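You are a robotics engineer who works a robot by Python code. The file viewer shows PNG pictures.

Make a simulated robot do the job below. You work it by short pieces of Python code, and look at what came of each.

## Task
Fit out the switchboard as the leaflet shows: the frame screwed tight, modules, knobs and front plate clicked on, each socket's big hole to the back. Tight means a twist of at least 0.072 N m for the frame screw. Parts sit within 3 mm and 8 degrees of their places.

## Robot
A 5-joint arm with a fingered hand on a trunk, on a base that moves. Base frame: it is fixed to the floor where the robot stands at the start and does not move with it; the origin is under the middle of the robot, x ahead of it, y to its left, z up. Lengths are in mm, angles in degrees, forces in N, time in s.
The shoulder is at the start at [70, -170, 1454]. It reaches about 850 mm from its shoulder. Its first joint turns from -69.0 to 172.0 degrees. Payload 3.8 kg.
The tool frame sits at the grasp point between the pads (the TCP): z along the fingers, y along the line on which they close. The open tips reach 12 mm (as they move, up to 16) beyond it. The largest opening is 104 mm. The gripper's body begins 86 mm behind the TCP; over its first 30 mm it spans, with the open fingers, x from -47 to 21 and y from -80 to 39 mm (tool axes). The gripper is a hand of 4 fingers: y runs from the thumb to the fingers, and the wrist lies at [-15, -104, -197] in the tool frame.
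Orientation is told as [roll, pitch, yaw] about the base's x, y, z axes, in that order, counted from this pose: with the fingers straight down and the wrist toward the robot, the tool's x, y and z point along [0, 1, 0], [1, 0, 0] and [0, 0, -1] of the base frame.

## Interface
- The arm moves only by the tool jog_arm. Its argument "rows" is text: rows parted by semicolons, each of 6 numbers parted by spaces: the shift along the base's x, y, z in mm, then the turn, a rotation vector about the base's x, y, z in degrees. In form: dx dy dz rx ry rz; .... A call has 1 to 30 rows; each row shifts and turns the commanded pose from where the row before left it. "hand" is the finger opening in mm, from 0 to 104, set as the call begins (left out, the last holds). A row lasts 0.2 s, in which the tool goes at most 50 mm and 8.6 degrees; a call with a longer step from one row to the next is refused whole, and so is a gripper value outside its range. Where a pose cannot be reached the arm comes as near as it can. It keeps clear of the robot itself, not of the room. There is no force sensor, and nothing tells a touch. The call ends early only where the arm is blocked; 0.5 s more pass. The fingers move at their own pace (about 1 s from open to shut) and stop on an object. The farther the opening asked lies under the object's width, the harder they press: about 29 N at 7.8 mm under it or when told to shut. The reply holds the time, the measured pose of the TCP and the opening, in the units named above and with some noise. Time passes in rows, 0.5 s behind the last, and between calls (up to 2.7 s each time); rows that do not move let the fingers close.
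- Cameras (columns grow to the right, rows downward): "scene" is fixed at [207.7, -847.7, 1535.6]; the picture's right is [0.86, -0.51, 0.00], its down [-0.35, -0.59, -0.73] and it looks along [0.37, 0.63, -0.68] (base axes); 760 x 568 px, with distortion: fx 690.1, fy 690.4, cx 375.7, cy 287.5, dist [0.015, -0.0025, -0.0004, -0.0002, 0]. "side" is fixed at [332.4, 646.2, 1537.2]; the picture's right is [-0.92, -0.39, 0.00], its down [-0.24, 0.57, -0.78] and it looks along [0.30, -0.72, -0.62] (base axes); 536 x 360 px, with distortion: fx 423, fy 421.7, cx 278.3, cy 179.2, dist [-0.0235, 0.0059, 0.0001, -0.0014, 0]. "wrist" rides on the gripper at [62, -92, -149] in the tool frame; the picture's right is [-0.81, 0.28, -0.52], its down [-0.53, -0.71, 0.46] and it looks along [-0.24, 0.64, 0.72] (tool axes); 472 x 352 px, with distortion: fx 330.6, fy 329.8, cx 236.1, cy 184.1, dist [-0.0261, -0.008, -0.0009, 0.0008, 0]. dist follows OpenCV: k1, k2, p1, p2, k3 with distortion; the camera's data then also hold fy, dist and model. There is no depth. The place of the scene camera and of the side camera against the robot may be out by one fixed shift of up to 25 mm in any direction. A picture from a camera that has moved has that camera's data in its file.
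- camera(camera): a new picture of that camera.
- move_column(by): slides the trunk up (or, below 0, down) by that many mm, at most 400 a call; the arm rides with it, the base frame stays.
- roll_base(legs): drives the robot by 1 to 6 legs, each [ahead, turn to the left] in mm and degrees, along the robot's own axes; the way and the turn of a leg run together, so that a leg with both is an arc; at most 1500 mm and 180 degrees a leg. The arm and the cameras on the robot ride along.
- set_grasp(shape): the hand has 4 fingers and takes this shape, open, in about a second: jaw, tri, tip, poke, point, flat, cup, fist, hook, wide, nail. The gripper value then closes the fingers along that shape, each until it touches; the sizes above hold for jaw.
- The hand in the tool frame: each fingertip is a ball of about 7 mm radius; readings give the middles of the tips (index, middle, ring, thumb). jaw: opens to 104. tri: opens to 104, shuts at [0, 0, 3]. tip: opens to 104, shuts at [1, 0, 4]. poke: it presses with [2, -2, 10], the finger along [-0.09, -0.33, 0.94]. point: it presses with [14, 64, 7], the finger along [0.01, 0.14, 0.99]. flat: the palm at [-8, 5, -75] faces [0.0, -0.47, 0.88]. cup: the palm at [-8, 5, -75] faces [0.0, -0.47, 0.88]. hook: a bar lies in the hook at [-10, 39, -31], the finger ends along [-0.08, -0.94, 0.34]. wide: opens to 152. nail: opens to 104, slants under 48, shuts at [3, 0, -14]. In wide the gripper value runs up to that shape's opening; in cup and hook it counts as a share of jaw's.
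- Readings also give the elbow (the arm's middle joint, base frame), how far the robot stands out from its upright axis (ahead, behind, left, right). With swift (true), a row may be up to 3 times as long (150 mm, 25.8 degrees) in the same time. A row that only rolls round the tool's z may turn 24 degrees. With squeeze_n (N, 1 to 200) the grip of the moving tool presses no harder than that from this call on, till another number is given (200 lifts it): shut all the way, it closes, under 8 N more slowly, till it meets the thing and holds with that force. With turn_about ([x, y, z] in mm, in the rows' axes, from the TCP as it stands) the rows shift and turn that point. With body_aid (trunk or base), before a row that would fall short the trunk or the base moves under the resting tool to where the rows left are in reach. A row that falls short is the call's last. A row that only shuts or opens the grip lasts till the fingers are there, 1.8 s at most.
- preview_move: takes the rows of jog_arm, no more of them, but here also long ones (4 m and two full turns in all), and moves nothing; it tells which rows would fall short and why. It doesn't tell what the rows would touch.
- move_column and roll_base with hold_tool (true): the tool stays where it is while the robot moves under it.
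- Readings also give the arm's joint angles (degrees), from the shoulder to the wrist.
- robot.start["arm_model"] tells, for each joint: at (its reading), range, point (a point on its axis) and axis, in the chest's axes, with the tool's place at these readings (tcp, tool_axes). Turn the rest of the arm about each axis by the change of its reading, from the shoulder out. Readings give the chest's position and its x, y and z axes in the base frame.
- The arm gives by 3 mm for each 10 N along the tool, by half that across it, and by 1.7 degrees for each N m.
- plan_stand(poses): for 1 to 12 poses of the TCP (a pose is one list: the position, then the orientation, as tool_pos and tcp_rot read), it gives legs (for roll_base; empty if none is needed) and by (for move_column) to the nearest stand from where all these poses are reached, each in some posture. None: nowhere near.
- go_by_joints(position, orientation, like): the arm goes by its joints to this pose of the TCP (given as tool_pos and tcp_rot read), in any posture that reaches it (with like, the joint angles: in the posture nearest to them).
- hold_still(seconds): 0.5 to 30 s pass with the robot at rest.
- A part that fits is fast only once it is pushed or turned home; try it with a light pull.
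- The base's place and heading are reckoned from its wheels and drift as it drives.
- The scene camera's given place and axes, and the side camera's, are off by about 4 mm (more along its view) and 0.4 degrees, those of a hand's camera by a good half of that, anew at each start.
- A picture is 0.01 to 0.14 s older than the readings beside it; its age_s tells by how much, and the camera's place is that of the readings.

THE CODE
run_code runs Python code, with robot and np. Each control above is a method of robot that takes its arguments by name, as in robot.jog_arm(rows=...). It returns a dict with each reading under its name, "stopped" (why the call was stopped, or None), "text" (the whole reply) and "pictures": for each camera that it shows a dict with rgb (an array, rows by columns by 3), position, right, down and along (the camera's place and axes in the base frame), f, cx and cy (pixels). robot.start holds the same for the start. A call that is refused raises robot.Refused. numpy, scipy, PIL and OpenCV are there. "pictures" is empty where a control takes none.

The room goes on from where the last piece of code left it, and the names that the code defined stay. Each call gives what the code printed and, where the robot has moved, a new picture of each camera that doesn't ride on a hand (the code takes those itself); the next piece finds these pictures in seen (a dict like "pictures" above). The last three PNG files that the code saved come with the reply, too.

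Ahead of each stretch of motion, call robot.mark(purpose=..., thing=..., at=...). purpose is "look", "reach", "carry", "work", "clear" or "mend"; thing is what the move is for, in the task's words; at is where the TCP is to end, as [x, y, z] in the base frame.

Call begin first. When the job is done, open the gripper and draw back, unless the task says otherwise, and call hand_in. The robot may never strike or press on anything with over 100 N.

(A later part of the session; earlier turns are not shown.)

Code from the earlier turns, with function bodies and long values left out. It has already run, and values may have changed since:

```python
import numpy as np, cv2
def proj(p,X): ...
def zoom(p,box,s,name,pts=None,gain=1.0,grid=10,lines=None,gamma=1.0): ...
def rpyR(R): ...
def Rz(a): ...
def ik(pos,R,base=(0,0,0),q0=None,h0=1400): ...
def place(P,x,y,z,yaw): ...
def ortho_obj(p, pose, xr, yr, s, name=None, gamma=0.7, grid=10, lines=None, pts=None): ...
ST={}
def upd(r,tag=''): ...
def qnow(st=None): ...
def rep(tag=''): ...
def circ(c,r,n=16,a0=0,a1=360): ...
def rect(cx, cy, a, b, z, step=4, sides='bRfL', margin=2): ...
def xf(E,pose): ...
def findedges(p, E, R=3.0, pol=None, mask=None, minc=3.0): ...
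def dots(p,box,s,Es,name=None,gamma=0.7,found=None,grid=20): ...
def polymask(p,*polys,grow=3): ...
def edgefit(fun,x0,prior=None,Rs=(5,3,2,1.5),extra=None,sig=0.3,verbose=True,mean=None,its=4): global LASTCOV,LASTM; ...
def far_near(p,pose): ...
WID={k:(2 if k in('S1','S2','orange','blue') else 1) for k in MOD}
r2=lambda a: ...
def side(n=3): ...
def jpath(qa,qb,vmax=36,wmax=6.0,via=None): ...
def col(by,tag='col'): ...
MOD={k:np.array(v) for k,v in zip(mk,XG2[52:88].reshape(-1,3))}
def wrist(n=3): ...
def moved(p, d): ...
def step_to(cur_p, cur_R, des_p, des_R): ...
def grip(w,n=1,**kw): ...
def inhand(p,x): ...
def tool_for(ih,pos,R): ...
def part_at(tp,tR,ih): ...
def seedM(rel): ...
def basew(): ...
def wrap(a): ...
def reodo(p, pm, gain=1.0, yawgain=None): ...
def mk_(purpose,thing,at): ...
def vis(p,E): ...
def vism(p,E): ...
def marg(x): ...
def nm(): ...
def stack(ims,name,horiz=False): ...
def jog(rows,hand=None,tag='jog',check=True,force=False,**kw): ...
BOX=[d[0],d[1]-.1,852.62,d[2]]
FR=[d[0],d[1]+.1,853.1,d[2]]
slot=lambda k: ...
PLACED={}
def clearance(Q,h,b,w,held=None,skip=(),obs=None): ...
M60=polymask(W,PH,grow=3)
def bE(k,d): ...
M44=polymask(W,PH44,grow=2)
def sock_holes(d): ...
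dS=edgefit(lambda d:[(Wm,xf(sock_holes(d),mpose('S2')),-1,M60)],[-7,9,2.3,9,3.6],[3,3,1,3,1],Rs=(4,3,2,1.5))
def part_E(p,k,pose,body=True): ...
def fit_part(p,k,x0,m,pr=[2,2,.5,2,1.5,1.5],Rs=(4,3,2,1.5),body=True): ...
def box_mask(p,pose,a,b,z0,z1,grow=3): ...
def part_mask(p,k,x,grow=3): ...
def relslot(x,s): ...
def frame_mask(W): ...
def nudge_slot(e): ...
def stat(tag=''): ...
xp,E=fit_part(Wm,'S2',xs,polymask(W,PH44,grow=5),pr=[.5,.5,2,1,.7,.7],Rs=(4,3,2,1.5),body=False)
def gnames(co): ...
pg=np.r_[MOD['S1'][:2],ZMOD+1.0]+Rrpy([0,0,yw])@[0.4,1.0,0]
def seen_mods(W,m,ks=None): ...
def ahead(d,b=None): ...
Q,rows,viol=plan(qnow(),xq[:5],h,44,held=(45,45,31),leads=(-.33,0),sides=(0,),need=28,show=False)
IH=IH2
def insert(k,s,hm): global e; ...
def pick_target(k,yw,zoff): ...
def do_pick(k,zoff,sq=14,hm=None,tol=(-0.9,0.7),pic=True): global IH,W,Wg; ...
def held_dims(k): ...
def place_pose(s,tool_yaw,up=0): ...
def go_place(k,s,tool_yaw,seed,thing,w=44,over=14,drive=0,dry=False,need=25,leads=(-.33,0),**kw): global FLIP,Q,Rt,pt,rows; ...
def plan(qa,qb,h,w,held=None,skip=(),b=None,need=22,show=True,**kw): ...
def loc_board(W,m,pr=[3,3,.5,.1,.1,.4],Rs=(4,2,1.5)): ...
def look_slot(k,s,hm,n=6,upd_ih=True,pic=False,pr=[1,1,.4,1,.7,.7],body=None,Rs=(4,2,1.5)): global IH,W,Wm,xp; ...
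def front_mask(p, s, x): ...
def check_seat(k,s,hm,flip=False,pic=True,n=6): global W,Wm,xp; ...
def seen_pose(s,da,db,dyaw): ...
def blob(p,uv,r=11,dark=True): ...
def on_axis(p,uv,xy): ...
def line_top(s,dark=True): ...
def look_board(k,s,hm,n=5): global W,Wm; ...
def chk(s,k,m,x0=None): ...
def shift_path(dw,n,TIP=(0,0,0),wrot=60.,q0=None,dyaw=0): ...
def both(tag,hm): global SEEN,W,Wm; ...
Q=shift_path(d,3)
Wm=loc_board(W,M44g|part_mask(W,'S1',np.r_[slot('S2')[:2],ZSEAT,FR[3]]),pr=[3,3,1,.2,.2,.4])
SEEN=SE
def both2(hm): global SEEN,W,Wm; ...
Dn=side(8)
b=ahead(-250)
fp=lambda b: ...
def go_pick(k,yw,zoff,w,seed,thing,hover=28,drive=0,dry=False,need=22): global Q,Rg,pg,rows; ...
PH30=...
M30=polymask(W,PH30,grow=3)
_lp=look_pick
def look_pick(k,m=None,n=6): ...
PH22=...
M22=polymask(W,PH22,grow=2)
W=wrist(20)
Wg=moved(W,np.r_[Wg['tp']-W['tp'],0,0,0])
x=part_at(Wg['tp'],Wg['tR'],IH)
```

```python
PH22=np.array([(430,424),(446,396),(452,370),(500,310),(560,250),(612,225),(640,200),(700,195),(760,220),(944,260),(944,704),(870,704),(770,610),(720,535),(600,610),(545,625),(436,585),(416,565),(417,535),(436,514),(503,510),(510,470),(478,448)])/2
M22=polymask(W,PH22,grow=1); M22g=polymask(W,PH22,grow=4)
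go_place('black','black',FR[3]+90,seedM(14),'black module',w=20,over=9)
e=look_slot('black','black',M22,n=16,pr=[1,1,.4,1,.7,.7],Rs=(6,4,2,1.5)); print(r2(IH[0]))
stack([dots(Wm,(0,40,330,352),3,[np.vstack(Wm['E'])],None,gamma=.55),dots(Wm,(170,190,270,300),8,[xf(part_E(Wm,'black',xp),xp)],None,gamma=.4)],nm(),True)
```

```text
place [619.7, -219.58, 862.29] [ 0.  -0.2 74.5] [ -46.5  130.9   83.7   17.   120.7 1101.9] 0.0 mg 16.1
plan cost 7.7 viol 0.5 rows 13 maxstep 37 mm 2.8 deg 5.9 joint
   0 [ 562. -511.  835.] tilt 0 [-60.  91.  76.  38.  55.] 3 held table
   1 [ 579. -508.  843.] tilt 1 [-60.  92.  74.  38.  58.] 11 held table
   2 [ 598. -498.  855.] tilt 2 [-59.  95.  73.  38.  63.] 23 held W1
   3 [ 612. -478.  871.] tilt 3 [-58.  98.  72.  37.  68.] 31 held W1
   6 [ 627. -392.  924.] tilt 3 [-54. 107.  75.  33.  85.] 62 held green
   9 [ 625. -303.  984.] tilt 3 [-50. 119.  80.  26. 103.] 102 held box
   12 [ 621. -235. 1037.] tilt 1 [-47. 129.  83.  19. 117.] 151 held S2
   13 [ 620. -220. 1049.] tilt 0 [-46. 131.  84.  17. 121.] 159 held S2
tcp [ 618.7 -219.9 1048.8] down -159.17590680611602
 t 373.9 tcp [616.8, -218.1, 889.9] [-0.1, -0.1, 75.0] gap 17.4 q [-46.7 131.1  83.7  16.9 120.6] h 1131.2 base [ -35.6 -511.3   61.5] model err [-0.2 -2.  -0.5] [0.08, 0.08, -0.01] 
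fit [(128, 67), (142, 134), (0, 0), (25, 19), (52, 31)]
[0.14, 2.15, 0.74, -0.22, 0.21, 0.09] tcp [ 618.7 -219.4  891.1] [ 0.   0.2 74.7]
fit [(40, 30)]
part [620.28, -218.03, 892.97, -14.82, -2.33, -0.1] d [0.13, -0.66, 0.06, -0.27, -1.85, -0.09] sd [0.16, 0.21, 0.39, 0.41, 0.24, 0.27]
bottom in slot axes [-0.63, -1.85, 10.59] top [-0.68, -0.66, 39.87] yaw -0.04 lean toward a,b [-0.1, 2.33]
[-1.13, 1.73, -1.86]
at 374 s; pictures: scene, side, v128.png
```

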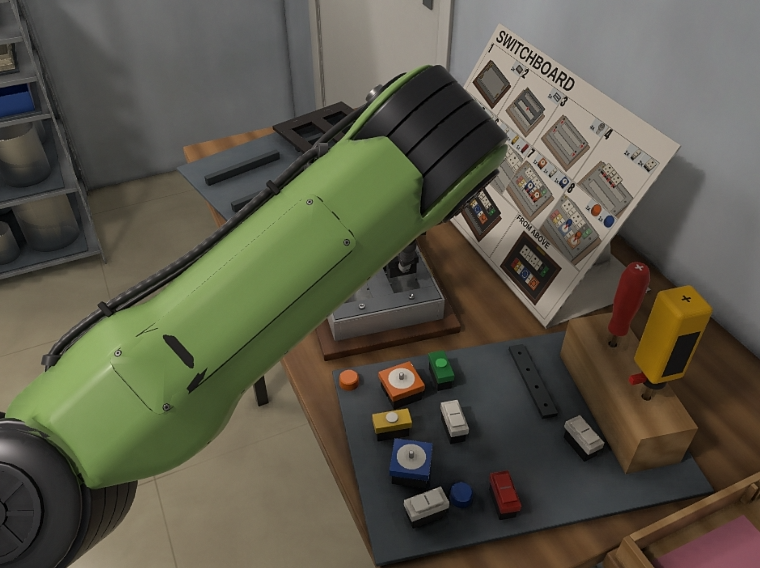

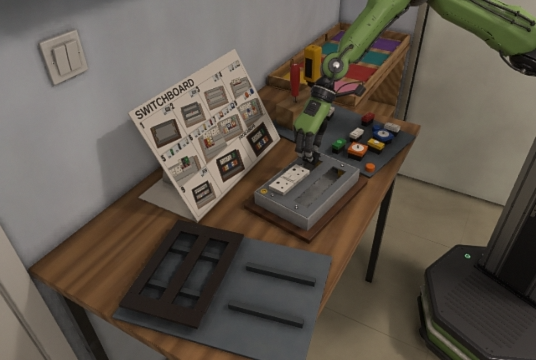

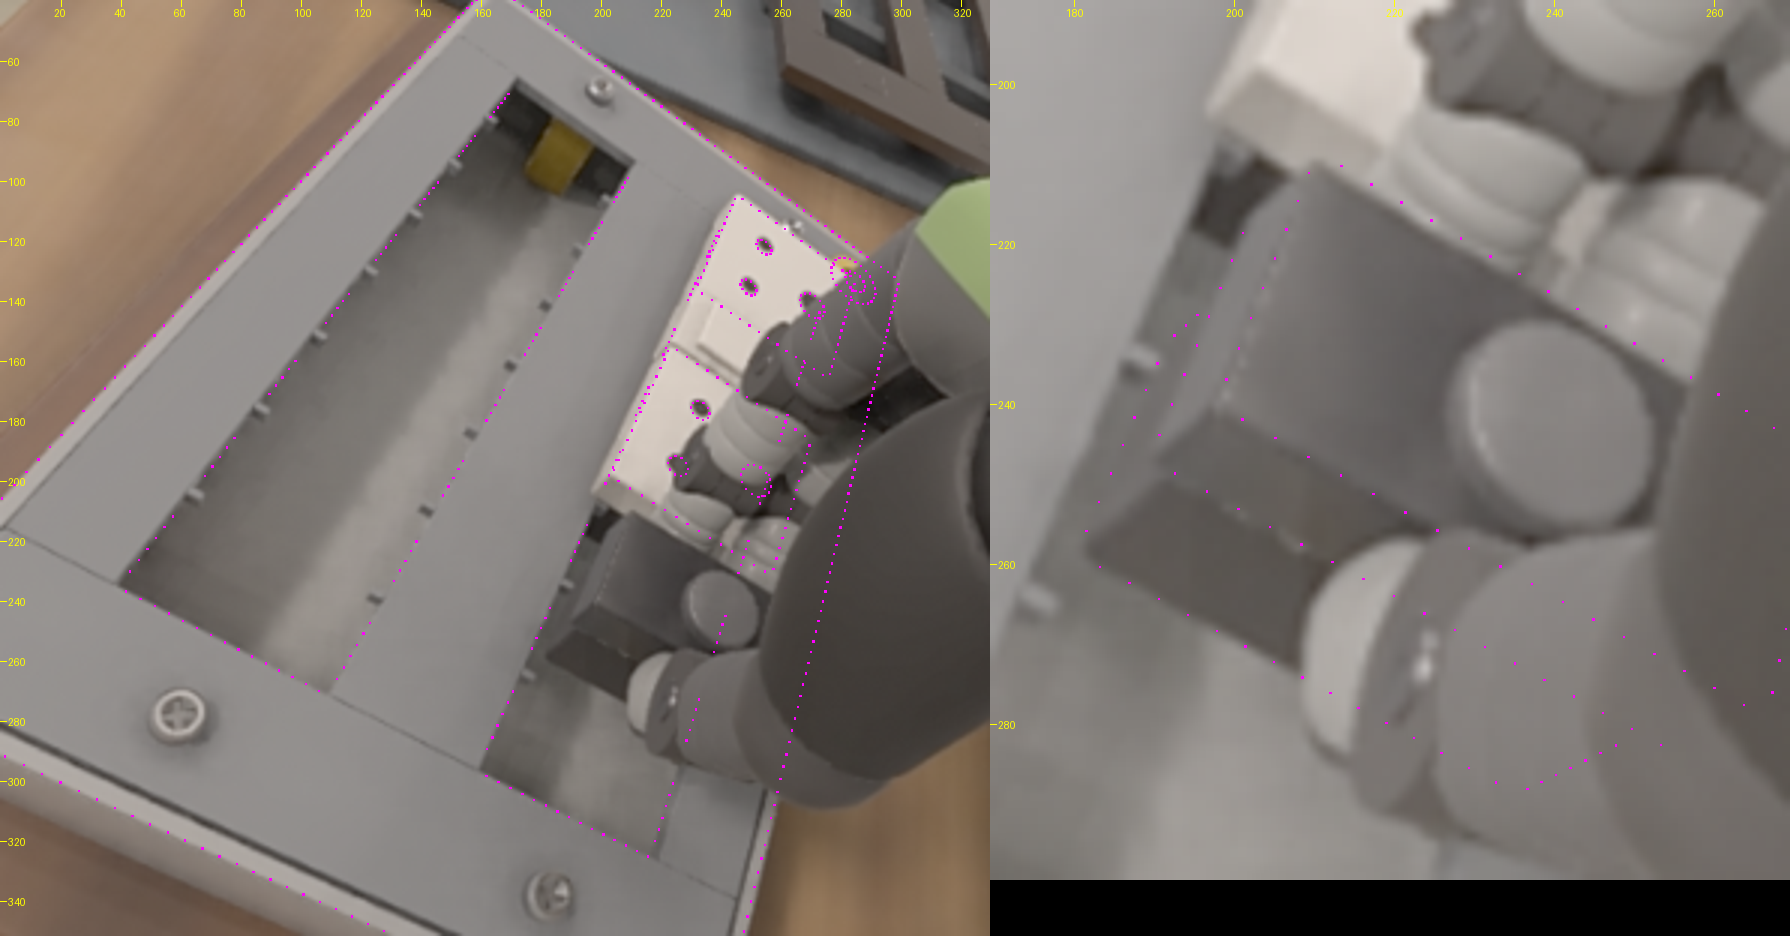

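```python
def win_edges(wa=41,wb=178.5):
    E=[]
    for s_ in (1,-1):
        for sd in 'bfLR':
            e_=rect(s_*36,0,wa,wb,0,2.5,sd)
            if sd in 'bf': e_=e_[np.abs((e_[:,1]+11.25)%22.5-11.25)>4.5]
            E.append(e_)
    return np.vstack(E)
EW0=win_edges(); m=M22|part_mask(W,'black',xp)|frame_mask(W)
kk=vism(W,xf(EW0,FR)); Eb_=rect(0,0,160,240,0,3); kb=vism(W,xf(Eb_,BOX))
def fun(d):
    Wd=moved(W,d[:6]); e_=EW0.copy(); e_[:,0]+=np.where(np.abs(e_[:,4])>.5,np.sign(np.abs(e_[:,0])-36)*np.sign(e_[:,0])*d[10]/2,0)
    o=Rz(FR[3])@[d[6],d[7],0]
    return [(Wd,xf(e_[kk],[FR[0]+o[0],FR[1]+o[1],FR[2]+d[8],FR[3]+d[9]]),-1,m),(Wd,xf(Eb_[kb],BOX),1,m)]
d=edgefit(fun,np.zeros(11),[3,3,.6,.1,.1,.4,1,1,1,.5,1],Rs=(4,2,1.5)); print(r2(d),r2(np.sqrt(np.diag(LASTCOV))))
d=edgefit(fun,np.zeros(11),[3,3,.6,1,1,.4,1,1,1,.5,1],Rs=(4,2,1.5)); print(r2(d),r2(np.sqrt(np.diag(LASTCOV))))
Wd=fun(d)[0][0]
stack([ortho_obj(Wd,FR,(-85,70),(-125,20),8,gamma=.6,lines=[[(-60,b),(30,b)] for b in (-67.5,-45,0)]+[[(a_,-95),(a_,20)] for a_ in (-56.5,15.5)])],nm(),True)
```

```text
fit [(143, 131), (144, 144)]
[-0.81, 0.08, 0.47, 0.23, -0.14, -0.05, -0.57, -2.51, 1.51, -0.04, -0.29] [0.08, 0.05, 0.11, 0.03, 0.06, 0.02, 0.05, 0.07, 0.13, 0.03, 0.06]
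fit [(143, 128), (145, 145)]
[-0.95, 0.09, 0.29, 0.28, -0.23, -0.07, -0.63, -2.57, 1.52, -0.04, -0.33] [0.09, 0.05, 0.09, 0.03, 0.07, 0.02, 0.05, 0.07, 0.13, 0.03, 0.06]
at 374 s; pictures: v129.png
```

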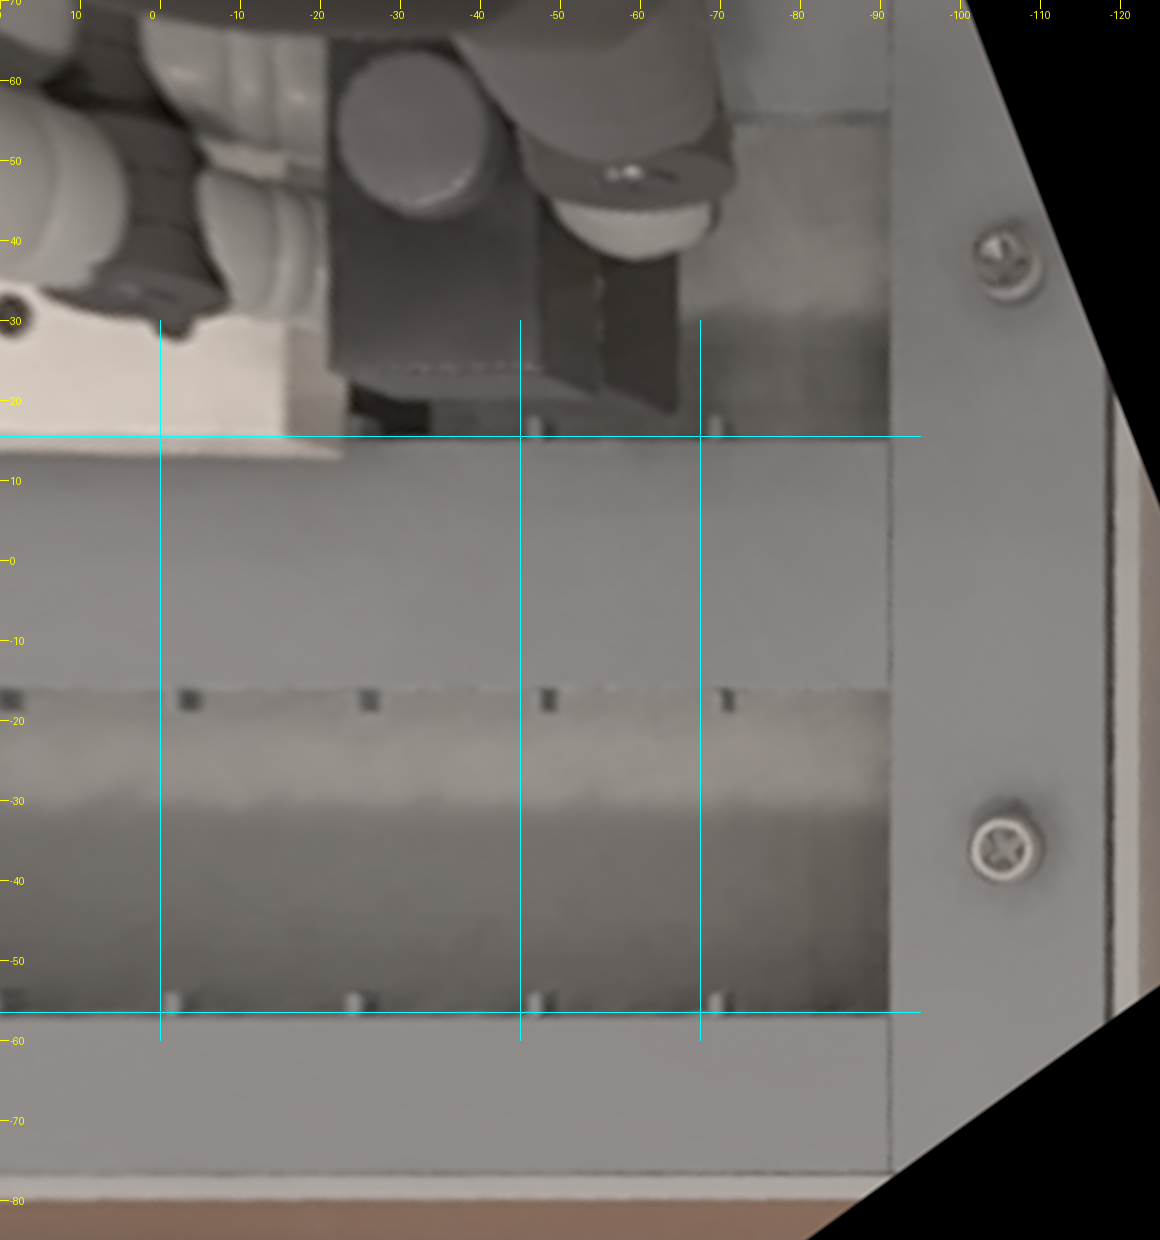

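```python
W0_=W; W=Wm
for pr in ([3,3,.6,.1,.1,.4,1,1,1,.5,1],[3,3,2,1,1,.4,1,1,1,.5,1]):
    d=edgefit(fun,np.zeros(11),pr,Rs=(2,1.5)); print(r2(d),r2(np.sqrt(np.diag(LASTCOV))))
Wd=fun(d)[0][0]; W=W0_
stack([ortho_obj(Wd,FR,(-85,70),(-125,125),6,gamma=.6,lines=[[(-60,b),(30,b)] for b in (-89.25,-67.5,-45,0,45,89.25)]+[[(a_,-95),(a_,95)] for a_ in (-56.5,-15.5,15.5)])],nm(),True)
```

```text
fit [(143, 136), (142, 142)]
[-0.32, 0.13, -0.64, 0.15, -0.15, -0.05, -0.71, -0.12, 0.23, 0.06, -0.09] [0.08, 0.04, 0.09, 0.03, 0.06, 0.02, 0.04, 0.06, 0.12, 0.03, 0.05]
fit [(143, 135), (142, 142)]
[-0.42, 0.14, -0.68, 0.16, -0.23, -0.06, -0.75, -0.13, 0.21, 0.06, -0.09] [0.09, 0.04, 0.09, 0.03, 0.07, 0.02, 0.05, 0.06, 0.12, 0.03, 0.05]
at 374 s; pictures: v130.png
```

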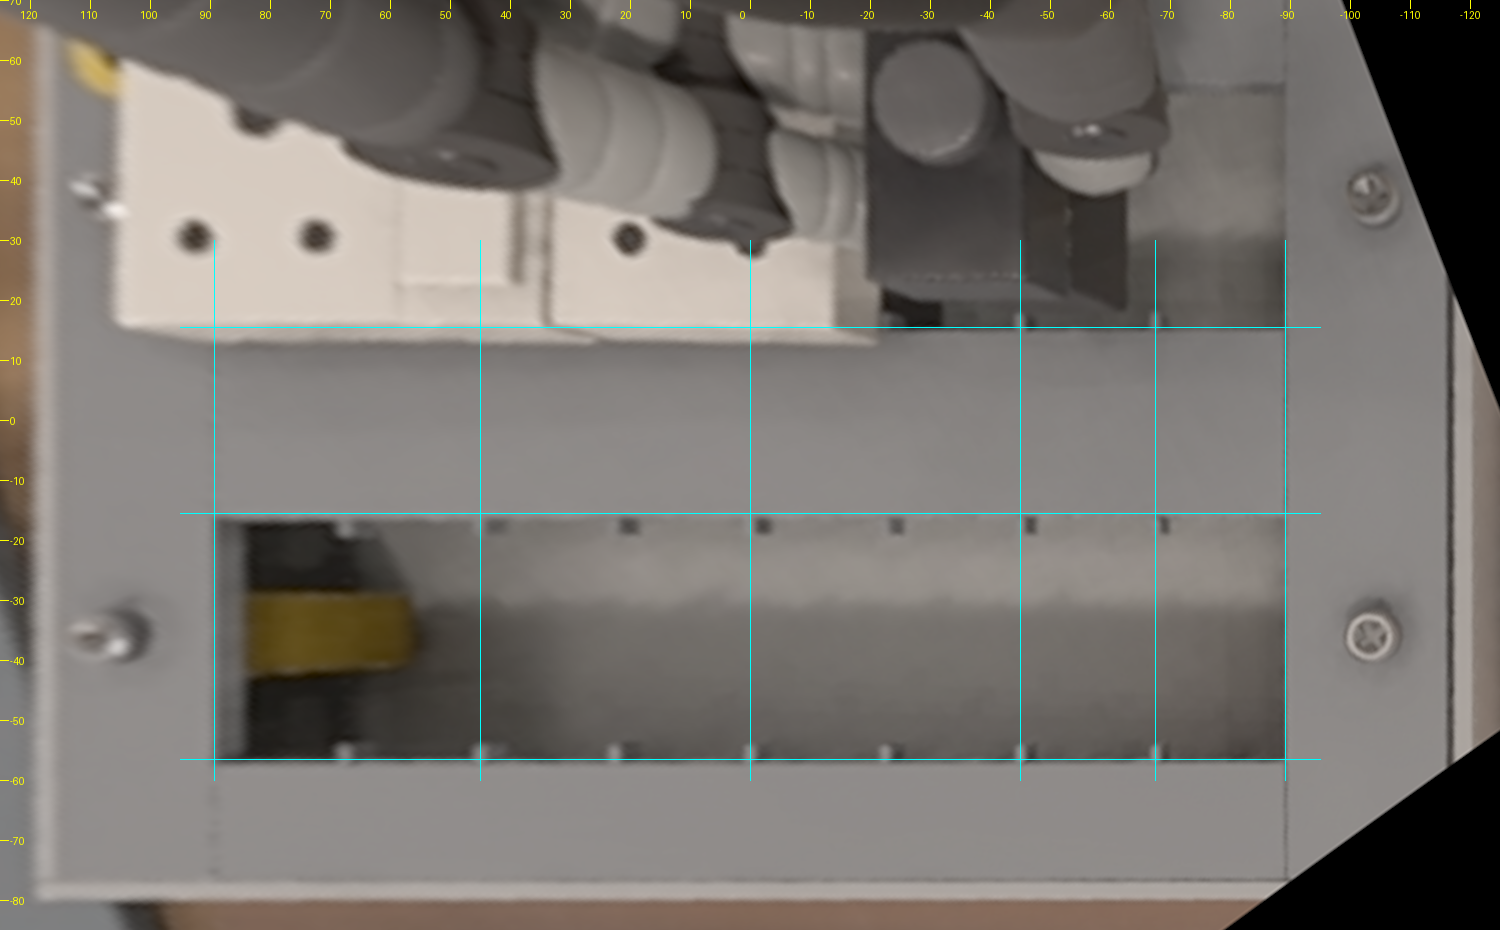

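```python
o=Rz(FR[3])@[-0.72,-0.12,0]; FR=[FR[0]+o[0],FR[1]+o[1],FR[2]+0.2,FR[3]+0.04]; ZSEAT=FR[2]+10.5; print(FR)
ERING=np.vstack([circ((63.5,104,0),9,24)])
def loc_board(W,m,pr=[3,3,.5,.12,.12,.4],Rs=(4,2,1.5),use_seen=True):
    E=vis(W,xf(EW0,FR)); Eb=vis(W,xf(rect(0,0,160,240,0,3),BOX)); Er=vis(W,xf(ERING,FR)); fm=m|frame_mask(W)
    L=[(E,-1,fm),(Eb,1,fm),(Er,1,fm)]
    for s2,x2 in (SEEN.items() if use_seen else []):
        k2=PLACED[s2]; far,near=far_near(W,x2); e=rect(0,0,45,22.5*WID[k2]-.64,0,3,''.join(c for c in far if c in 'bf'))
        if k2[0]=='S': e=np.vstack([e,sock_holes(dS)])
        if k2!='black': L.append((vis(W,xf(e,x2)),0,m))
    L=[l for l in L if len(l[0])]
    d=edgefit(lambda d:[(moved(W,d),e,q,mm) for e,q,mm in L],np.zeros(6),pr,Rs=Rs); Wm=moved(W,d); Wm['E']=[l[0] for l in L]; print(r2(d),'tcp',Wm['tp'],rpyR(Wm['tR'])); return Wm
reodo(W,Wm,1.0,0.3)
W=wrist(16); Wm=loc_board(W,M22|part_mask(W,'black',xp),use_seen=False)
for s_ in ('S1','S2'):
    x2=chk(s_,PLACED[s_],M22g|part_mask(W,'black',xp)|box_mask(Wm,np.r_[slot('Wa')[:2],ZSEAT,FR[3]],45,22,-10,3,2))
SEEN={}
e=look_slot('black','black',M22,n=16,pr=[1,1,.4,1,1,1],pic=True)
```

```text
[np.float64(599.9242699799796), np.float64(-153.9255993303474), 853.3000000000001, np.float64(-14.738285705484126)]
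fit [(144, 137), (142, 142), (0, 0)]
[-0.42, 0.14, 0.07, -0.06, -0.02, -0.0] tcp [ 618.3 -219.3  890.5] [-0.2  0.  74.6]
fit [(32, 32)]
part [635.02, -162.71, 864.0, -15.72, 0.38, -0.19] d [-0.5, 0.38, -0.1, -0.59, 0.38, -0.19] sd [0.41, 0.63, 1.02, 0.29, 0.81, 0.45]
bottom in slot axes [0.28, 0.63, -18.6] top [0.18, 0.44, 10.7] yaw -0.98 lean toward a,b [-0.2, -0.37]
fit [(58, 56)]
part [652.45, -97.52, 864.55, -14.42, -0.36, 0.69] d [-0.37, 0.27, 0.45, -0.03, -0.36, 0.69] sd [0.36, 0.72, 0.63, 0.28, 0.33, 0.42]
bottom in slot axes [0.09, 0.23, -18.05] top [0.44, 0.41, 11.25] yaw 0.32 lean toward a,b [0.68, 0.36]
fit [(144, 137), (142, 142), (0, 0)]
[-0.42, 0.14, 0.07, -0.06, -0.02, -0.0] tcp [ 618.3 -219.3  890.5] [-0.2  0.  74.6]
fit [(41, 32)]
part [619.91, -217.77, 892.33, -14.76, -2.54, -0.32] d [0.05, 0.12, 0.02, 0.13, -0.42, -0.04] sd [0.17, 0.2, 0.39, 0.4, 0.22, 0.25]
bottom in slot axes [-0.26, -1.71, 9.76] top [-0.43, -0.41, 39.03] yaw -0.02 lean toward a,b [-0.32, 2.53]
at 374 s; pictures: v131.png
```

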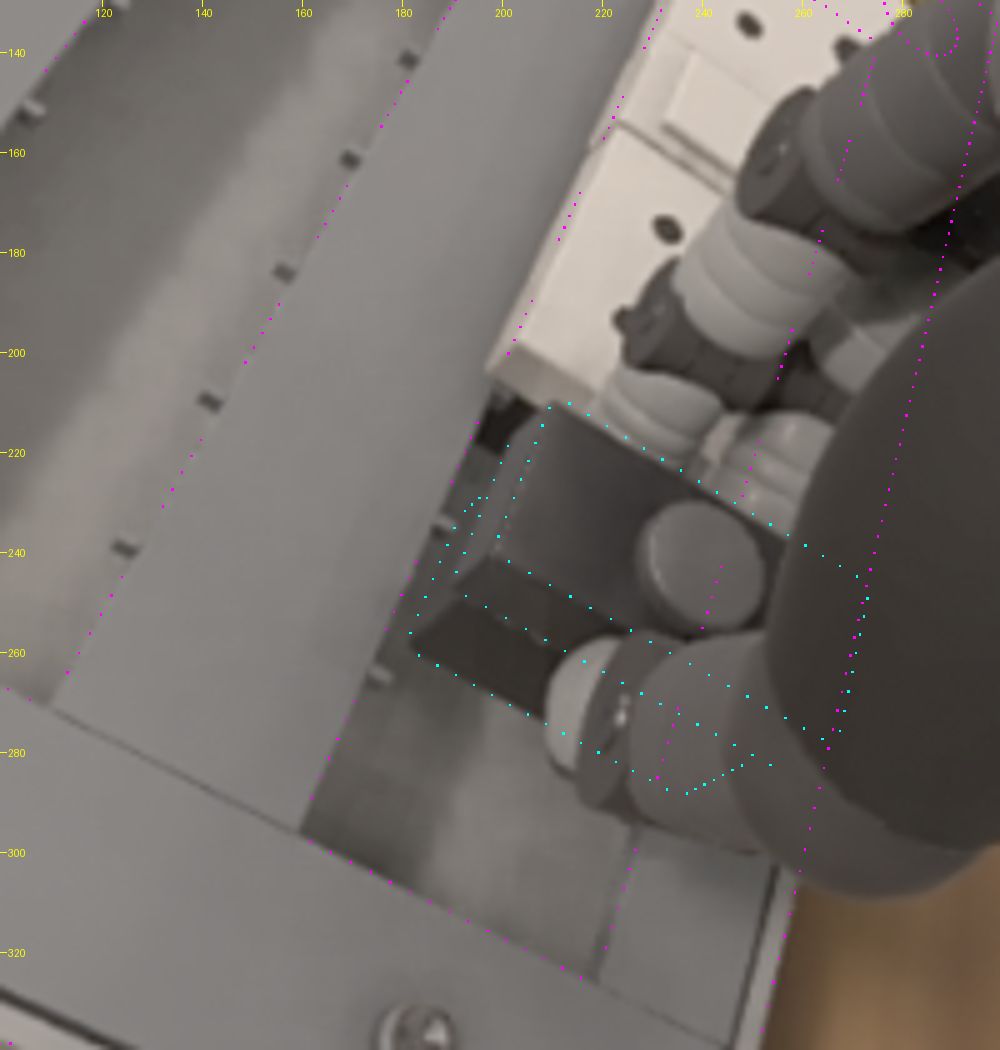

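```python
ZSEAT=FR[2]+10.7
def correct(s,up,dry=False):
    flip=abs(wrap(xp[3]-FR[3]))>90; p_,R_=tool_for(IH,np.r_[slot(s)[:2],FR[2]+29.3+up],Rz(FR[3]+180*flip))
    qa,qb,dh,e_=step_to(Wm['tp'],Wm['tR'],p_,R_); assert e_<.3,e_
    Q,rows=jpath(qa,qb,vmax=14); dzj=rows[:,2].sum(); print('joint dz %.1f column %.1f'%(dzj,dh),r2(qb-qa),len(rows))
    if dry: return
    low=xp[2]-29.3-FR[2]+dzj
    if low<up+1.0:
        col(dh); jog(rows)
    else:
        jog(rows); col(dh)
correct('black',2.5,dry=True)
```

```text
joint dz 11.9 column -19.2 [2.62, -1.95, 1.36, -0.68, -1.33] 1
at 374 s; pictures: none, as the robot has not moved
```

```python
correct('black',2.5); stat()
e=look_slot('black','black',M22,n=16,pr=[1,1,.4,1,1,1],pic=True)
```

```text
joint dz 11.9 column -19.2 [2.62, -1.95, 1.36, -0.68, -1.33] 1
 t 375.6 z 883.5 rot [0.4, -2.4, 74.9] gap 17.4 tips [8.6, 16.4, 4.3] [-9.4, 15.9, 3.7] [-0.2, -16.2, 2.9] trunk 377.0
fit [(140, 130), (138, 138), (0, 0)]
[0.02, -1.07, 0.1, -0.03, 0.02, 0.03] tcp [ 618.6 -218.1  883.2] [ 0.4 -2.3 74.5]
fit [(46, 36)]
part [620.18, -217.03, 885.07, -15.27, 0.15, 2.16] d [-0.03, -0.34, -0.1, -0.46, 0.35, 1.9] sd [0.16, 0.22, 0.36, 0.34, 0.25, 0.23]
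bottom in slot axes [-1.46, 0.46, 2.49] top [-0.36, 0.37, 31.77] yaw -0.53 lean toward a,b [2.16, -0.17]
at 376 s; pictures: scene, side, v132.png
```

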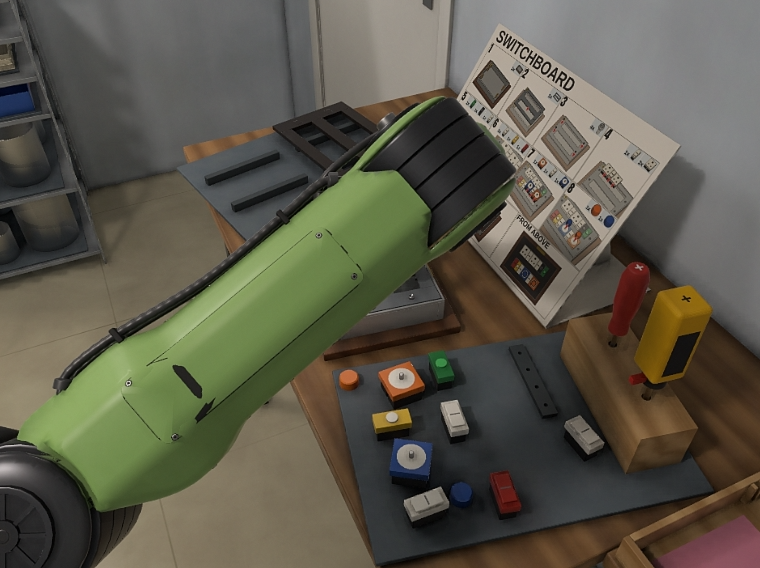

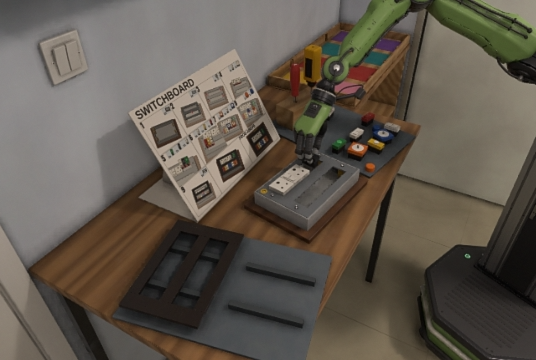

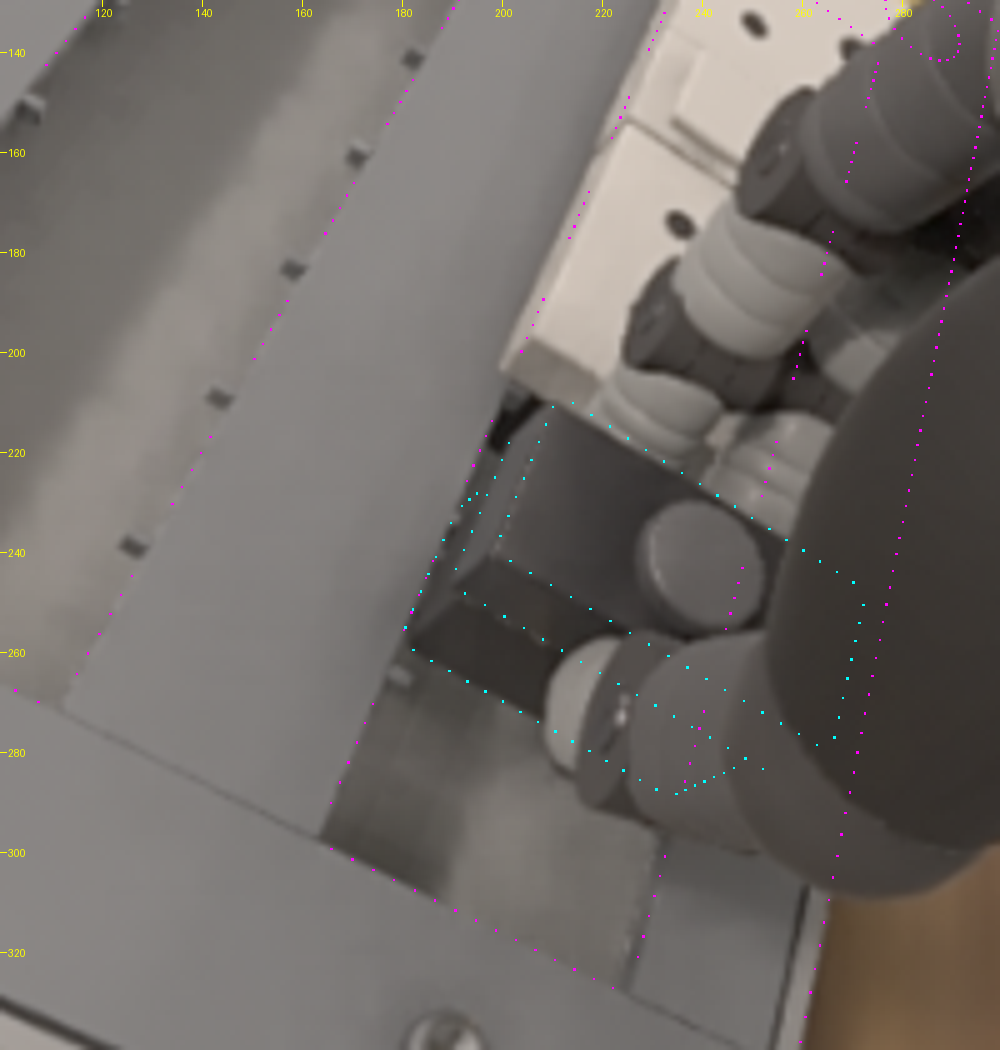

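```python
x_=part_at(Wm['tp'],Wm['tR'],IH); x_[5]-=1.9; x_[3]+=0.46; x_[4]-=0.35; x_[:3]+=[0.03,0.34,0.1]; IH=inhand(Wm,x_); relslot(x_,'black')
x2,E=fit_part(Wm,'black',x_,M22,pr=[.5,.5,.1,.3,.1,.1],Rs=(2,1.5),body=False); e=relslot(x2,'black')
```

```text
bottom in slot axes [-0.55, 0.61, 2.57] top [-0.42, 0.71, 31.87] yaw -0.07 lean toward a,b [0.26, 0.2]
fit [(28, 21)]
part [620.17, -216.67, 885.16, -14.85, -0.19, 0.26] d [-0.04, 0.02, -0.0, -0.03, 0.01, 0.0] sd [0.07, 0.1, 0.1, 0.26, 0.1, 0.1]
bottom in slot axes [-0.59, 0.63, 2.57] top [-0.46, 0.72, 31.86] yaw -0.11 lean toward a,b [0.26, 0.19]
at 376 s; pictures: none, as the robot has not moved
```

```python
def look_rigid(k,s,hm,n=6):
    global W,Wm,xp
    W=wrist(n); x0=part_at(W['tp'],W['tR'],IH); Wm=loc_board(W,hm|part_mask(W,k,x0)); x0=part_at(Wm['tp'],Wm['tR'],IH)
    xp,E=fit_part(Wm,k,x0,hm|front_mask(Wm,s,x0),pr=[.5,.5,.3,.5,.3,.3],Rs=(2,1.5),body=False); Wm['EP']=E; return relslot(xp,s)
nudge_slot(e*[.85,.85,1]); e=look_rigid('black','black',M22,10)
if max(abs(e[0]),abs(e[1]))<0.5:
    z1=Wm['tp'][2]; dd=e[2]+3.5; col(-dd); stat('in'); e=look_rigid('black','black',M22,10); print('compression',dd-(z1-Wm['tp'][2]))
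dots(Wm,(140,160,280,310),6,[np.vstack(Wm['E']),Wm['EP']],nm(),gamma=.5)
```

```text
nudge [0.35, -0.64, 0.0] [[0.37, -0.65, -0.36, 0.02, 0.04, -0.03]] dz -0.36
fit [(140, 133), (139, 139), (0, 0)]
[0.02, -1.15, -0.01, -0.04, 0.01, 0.01] tcp [ 618.9 -218.2  882.6] [ 0.4 -2.3 74.5]
fit [(29, 21)]
part [620.49, -216.83, 884.52, -14.88, -0.1, 0.26] d [-0.01, 0.0, -0.02, -0.04, 0.12, 0.0] sd [0.13, 0.18, 0.28, 0.36, 0.28, 0.27]
bottom in slot axes [-0.24, 0.59, 1.92] top [-0.11, 0.64, 31.22] yaw -0.15 lean toward a,b [0.26, 0.1]
at 376 s; pictures: scene, side, v133.png
```

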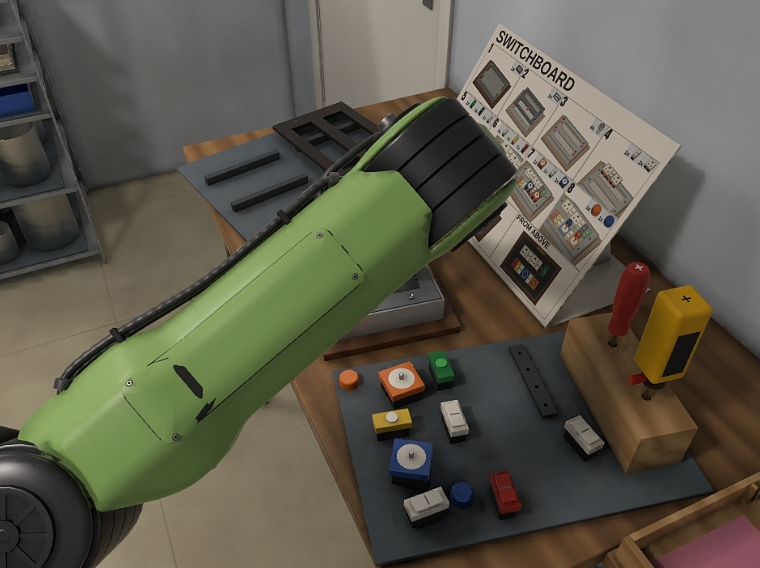

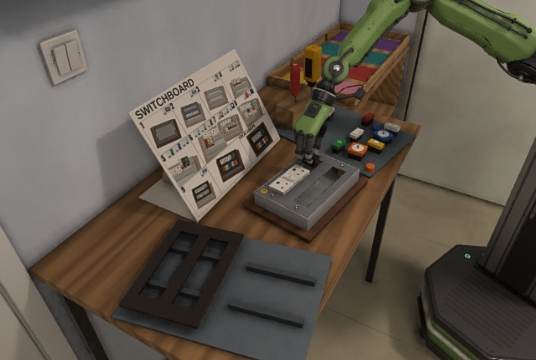

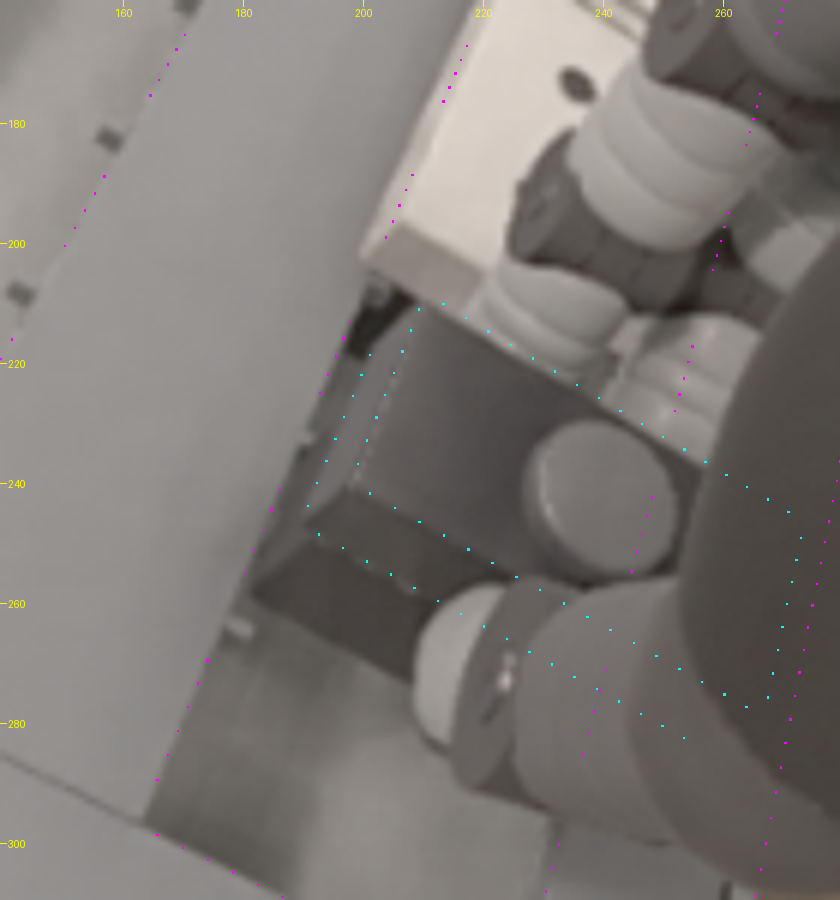

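```python
nudge_slot(e*[.6,1.1,1]); e=look_rigid('black','black',M22,10)
if max(abs(e[0]),abs(e[1]))<0.55:
    z1=Wm['tp'][2]; dd=e[2]+3.5; col(-dd); stat('in'); e=look_rigid('black','black',M22,10); print('compression',dd-(z1-Wm['tp'][2]))
dots(Wm,(140,160,280,310),6,[np.vstack(Wm['E']),Wm['EP']],nm(),gamma=.5)
```

```text
nudge [-0.03, -0.67, 0.0] [[0.02, -0.68, -0.46, 0.02, 0.09, -0.0]] dz -0.46
fit [(137, 122), (140, 140), (0, 0)]
[-0.43, -1.2, -0.26, -0.06, -0.0, -0.05] tcp [ 618.5 -219.2  881.4] [ 0.5 -2.3 74.5]
fit [(29, 22)]
part [620.06, -217.78, 883.33, -14.96, -0.07, 0.34] d [-0.01, 0.01, -0.02, -0.11, 0.13, 0.02] sd [0.13, 0.17, 0.28, 0.36, 0.28, 0.27]
bottom in slot axes [-0.45, -0.42, 0.73] top [-0.28, -0.38, 30.03] yaw -0.22 lean toward a,b [0.34, 0.07]
in t 376.8 z 878.2 rot [0.4, -2.4, 74.8] gap 17.4 tips [8.6, 16.4, 4.3] [-9.4, 15.9, 3.7] [-0.2, -16.2, 2.9] trunk 381.0
fit [(140, 135), (140, 140), (0, 0)]
[-0.78, -1.44, -0.13, -0.03, -0.01, 0.06] tcp [ 618.8 -219.1  878. ] [ 0.4 -2.3 74.5]
fit [(27, 20)]
part [620.37, -217.74, 879.88, -14.98, -0.1, 0.2] d [-0.06, -0.03, -0.04, -0.1, 0.1, -0.01] sd [0.13, 0.19, 0.28, 0.36, 0.29, 0.28]
bottom in slot axes [-0.09, -0.32, -2.72] top [0.01, -0.27, 26.58] yaw -0.24 lean toward a,b [0.2, 0.1]
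compression 0.8011696781735509
at 377 s; pictures: scene, side, v134.png
```

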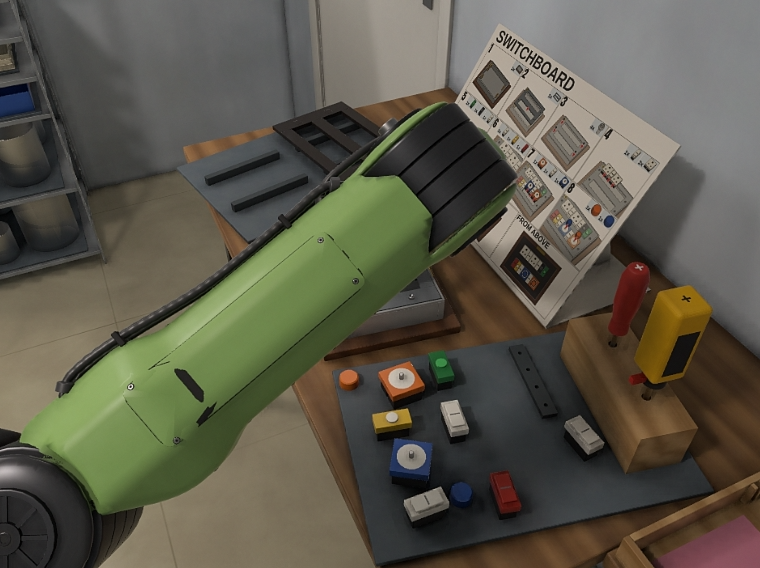

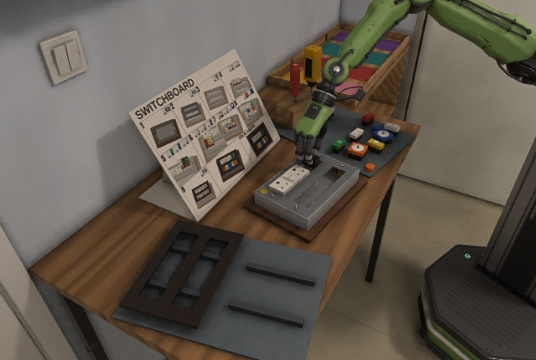

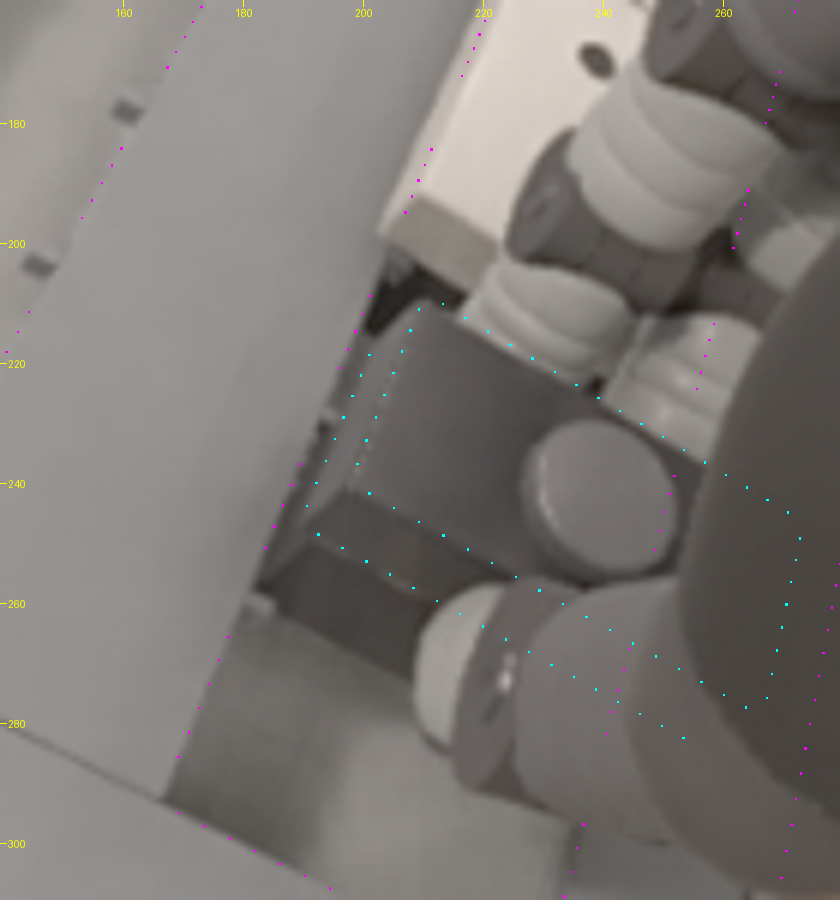

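```python
def top_by_edges(k,s,hm,n=8,pic=False):
    global W,Wm,xp
    W=wrist(n); flip=abs(wrap(part_at(W['tp'],W['tR'],IH)[3]-FR[3]))>90; xs=np.r_[slot(s)[:2],ZSEAT,FR[3]+180*flip,0,0]; Wm=loc_board(W,hm|part_mask(W,k,xs)); best=None
    for dz_ in (0,2,4):
        x0=xs+[0,0,dz_,0,0,0]; E=part_E(Wm,k,x0,False); x=edgefit(lambda x:[(Wm,xf(E,x),0,hm|front_mask(Wm,s,x0))],x0,[.3,.3,1.5,.7,.7,.7],Rs=(2,1.5),verbose=False)
        q_,n_,ok_,b_=LASTM[0]; r_=((proj(Wm,xf(E,x)[ok_,:3])-q_[ok_])*n_[ok_]).sum(1); sc=(np.sqrt(b_[ok_])*(np.abs(r_)<.5)).sum()
        if best is None or sc>best[0]: best=(sc,x,E,int((np.abs(r_)<.5).sum()),len(r_))
    _,xp,E,a_,b_=best; print('inliers',a_,b_); relslot(xp,s)
    if pic: return dots(Wm,(140,160,290,320),5,[np.vstack(Wm['E']),xf(E,xp)],None,gamma=.5)
robot.mark(**mk_('work','black module',Wm['tp']-[0,0,16]))
z1=Wm['tp'][2]; dd=xp[2]-ZSEAT+5.3; col(-dd); stat('press'); i1=top_by_edges('black','black',M22g,12,True); comp=dd-(z1-Wm['tp'][2]); print('compression',comp); i1.save(nm())
```

```text
press t 377.5 z 863.9 rot [0.2, -2.9, 74.9] gap 17.4 tips [7.9, 15.6, 3.9] [-7.6, 15.4, 3.6] [-0.2, -16.2, 2.9] trunk 403.0
fit [(134, 119), (139, 139), (0, 0)]
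[-1.14, -1.35, -0.28, -0.02, -0.03, -0.02] tcp [ 619.  -218.1  863.4] [ 0.2 -2.9 74.5]
inliers 20 24
bottom in slot axes [0.14, 0.06, -16.71] top [-0.04, 0.02, 12.59] yaw -0.08 lean toward a,b [-0.35, -0.07]
compression 6.635770633642597
at 378 s; pictures: scene, side, v135.png
```

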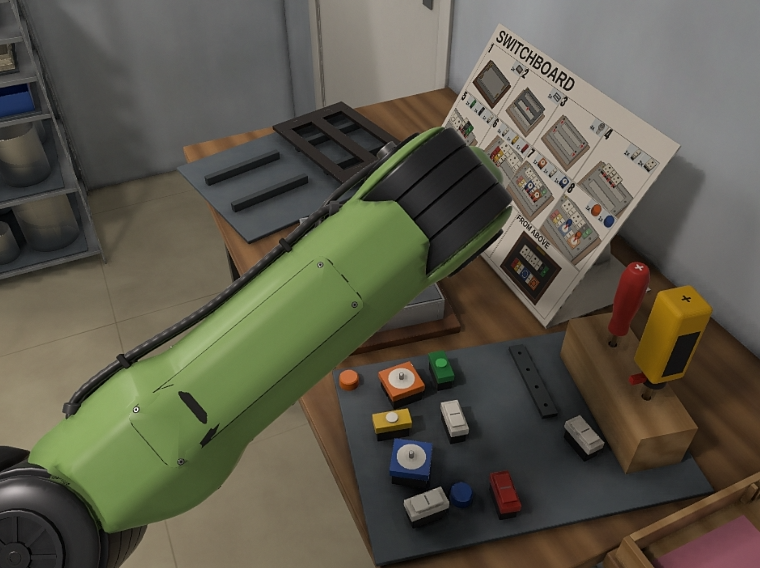

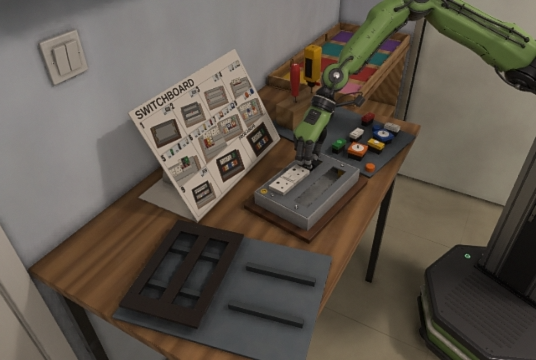

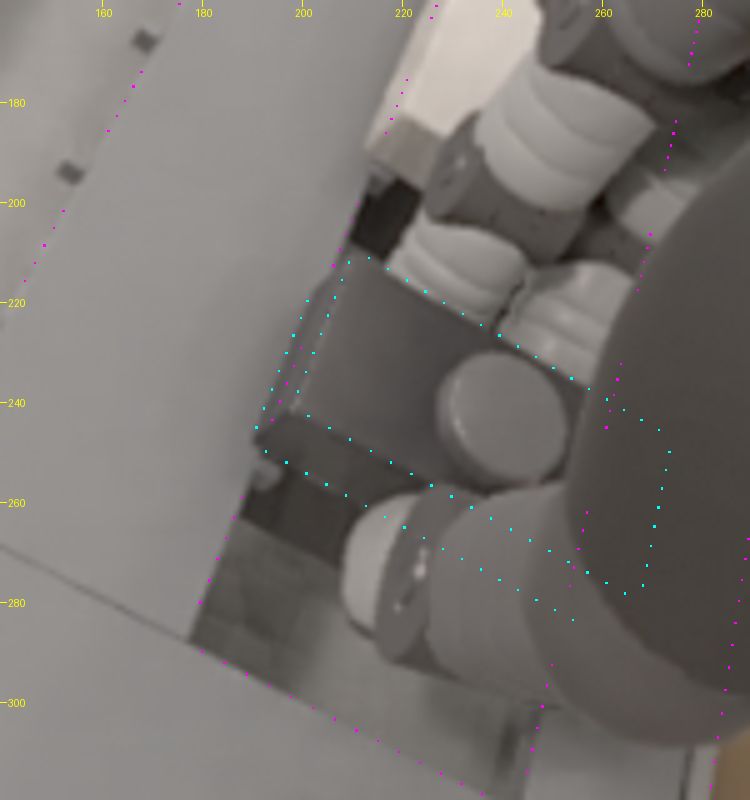

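```python
grip(0,1,squeeze_n=20)
z1=Wm['tp'][2]; col(-3); stat('press'); i1=top_by_edges('black','black',M22g,12,True); comp+=3-(z1-Wm['tp'][2]); print('compression',comp); i1.save(nm())
```

```text
grip 0 gap 17.4 tips [[7.9, 15.6, 3.9], [-8.5, 14.6, 3.3], [-24.7, -4.3, -64.4], [-0.2, -16.2, 2.9]] t 378.2
press t 378.8 z 863.0 rot [0.1, -3.4, 74.7] gap 17.7 tips [7.9, 15.6, 3.9] [-8.0, 15.1, 3.0] [-0.2, -16.2, 2.9] trunk 406.0
fit [(134, 130), (139, 139), (0, 0)]
[-0.28, -1.35, 0.17, -0.05, -0.02, 0.09] tcp [ 619.1 -218.1  862.7] [ 0.1 -3.3 74.5]
inliers 21 25
bottom in slot axes [0.16, 0.03, -16.84] top [-0.04, 0.01, 12.46] yaw -0.3 lean toward a,b [-0.38, -0.03]
compression 8.862214715524647
at 379 s; pictures: scene, side, v136.png
```

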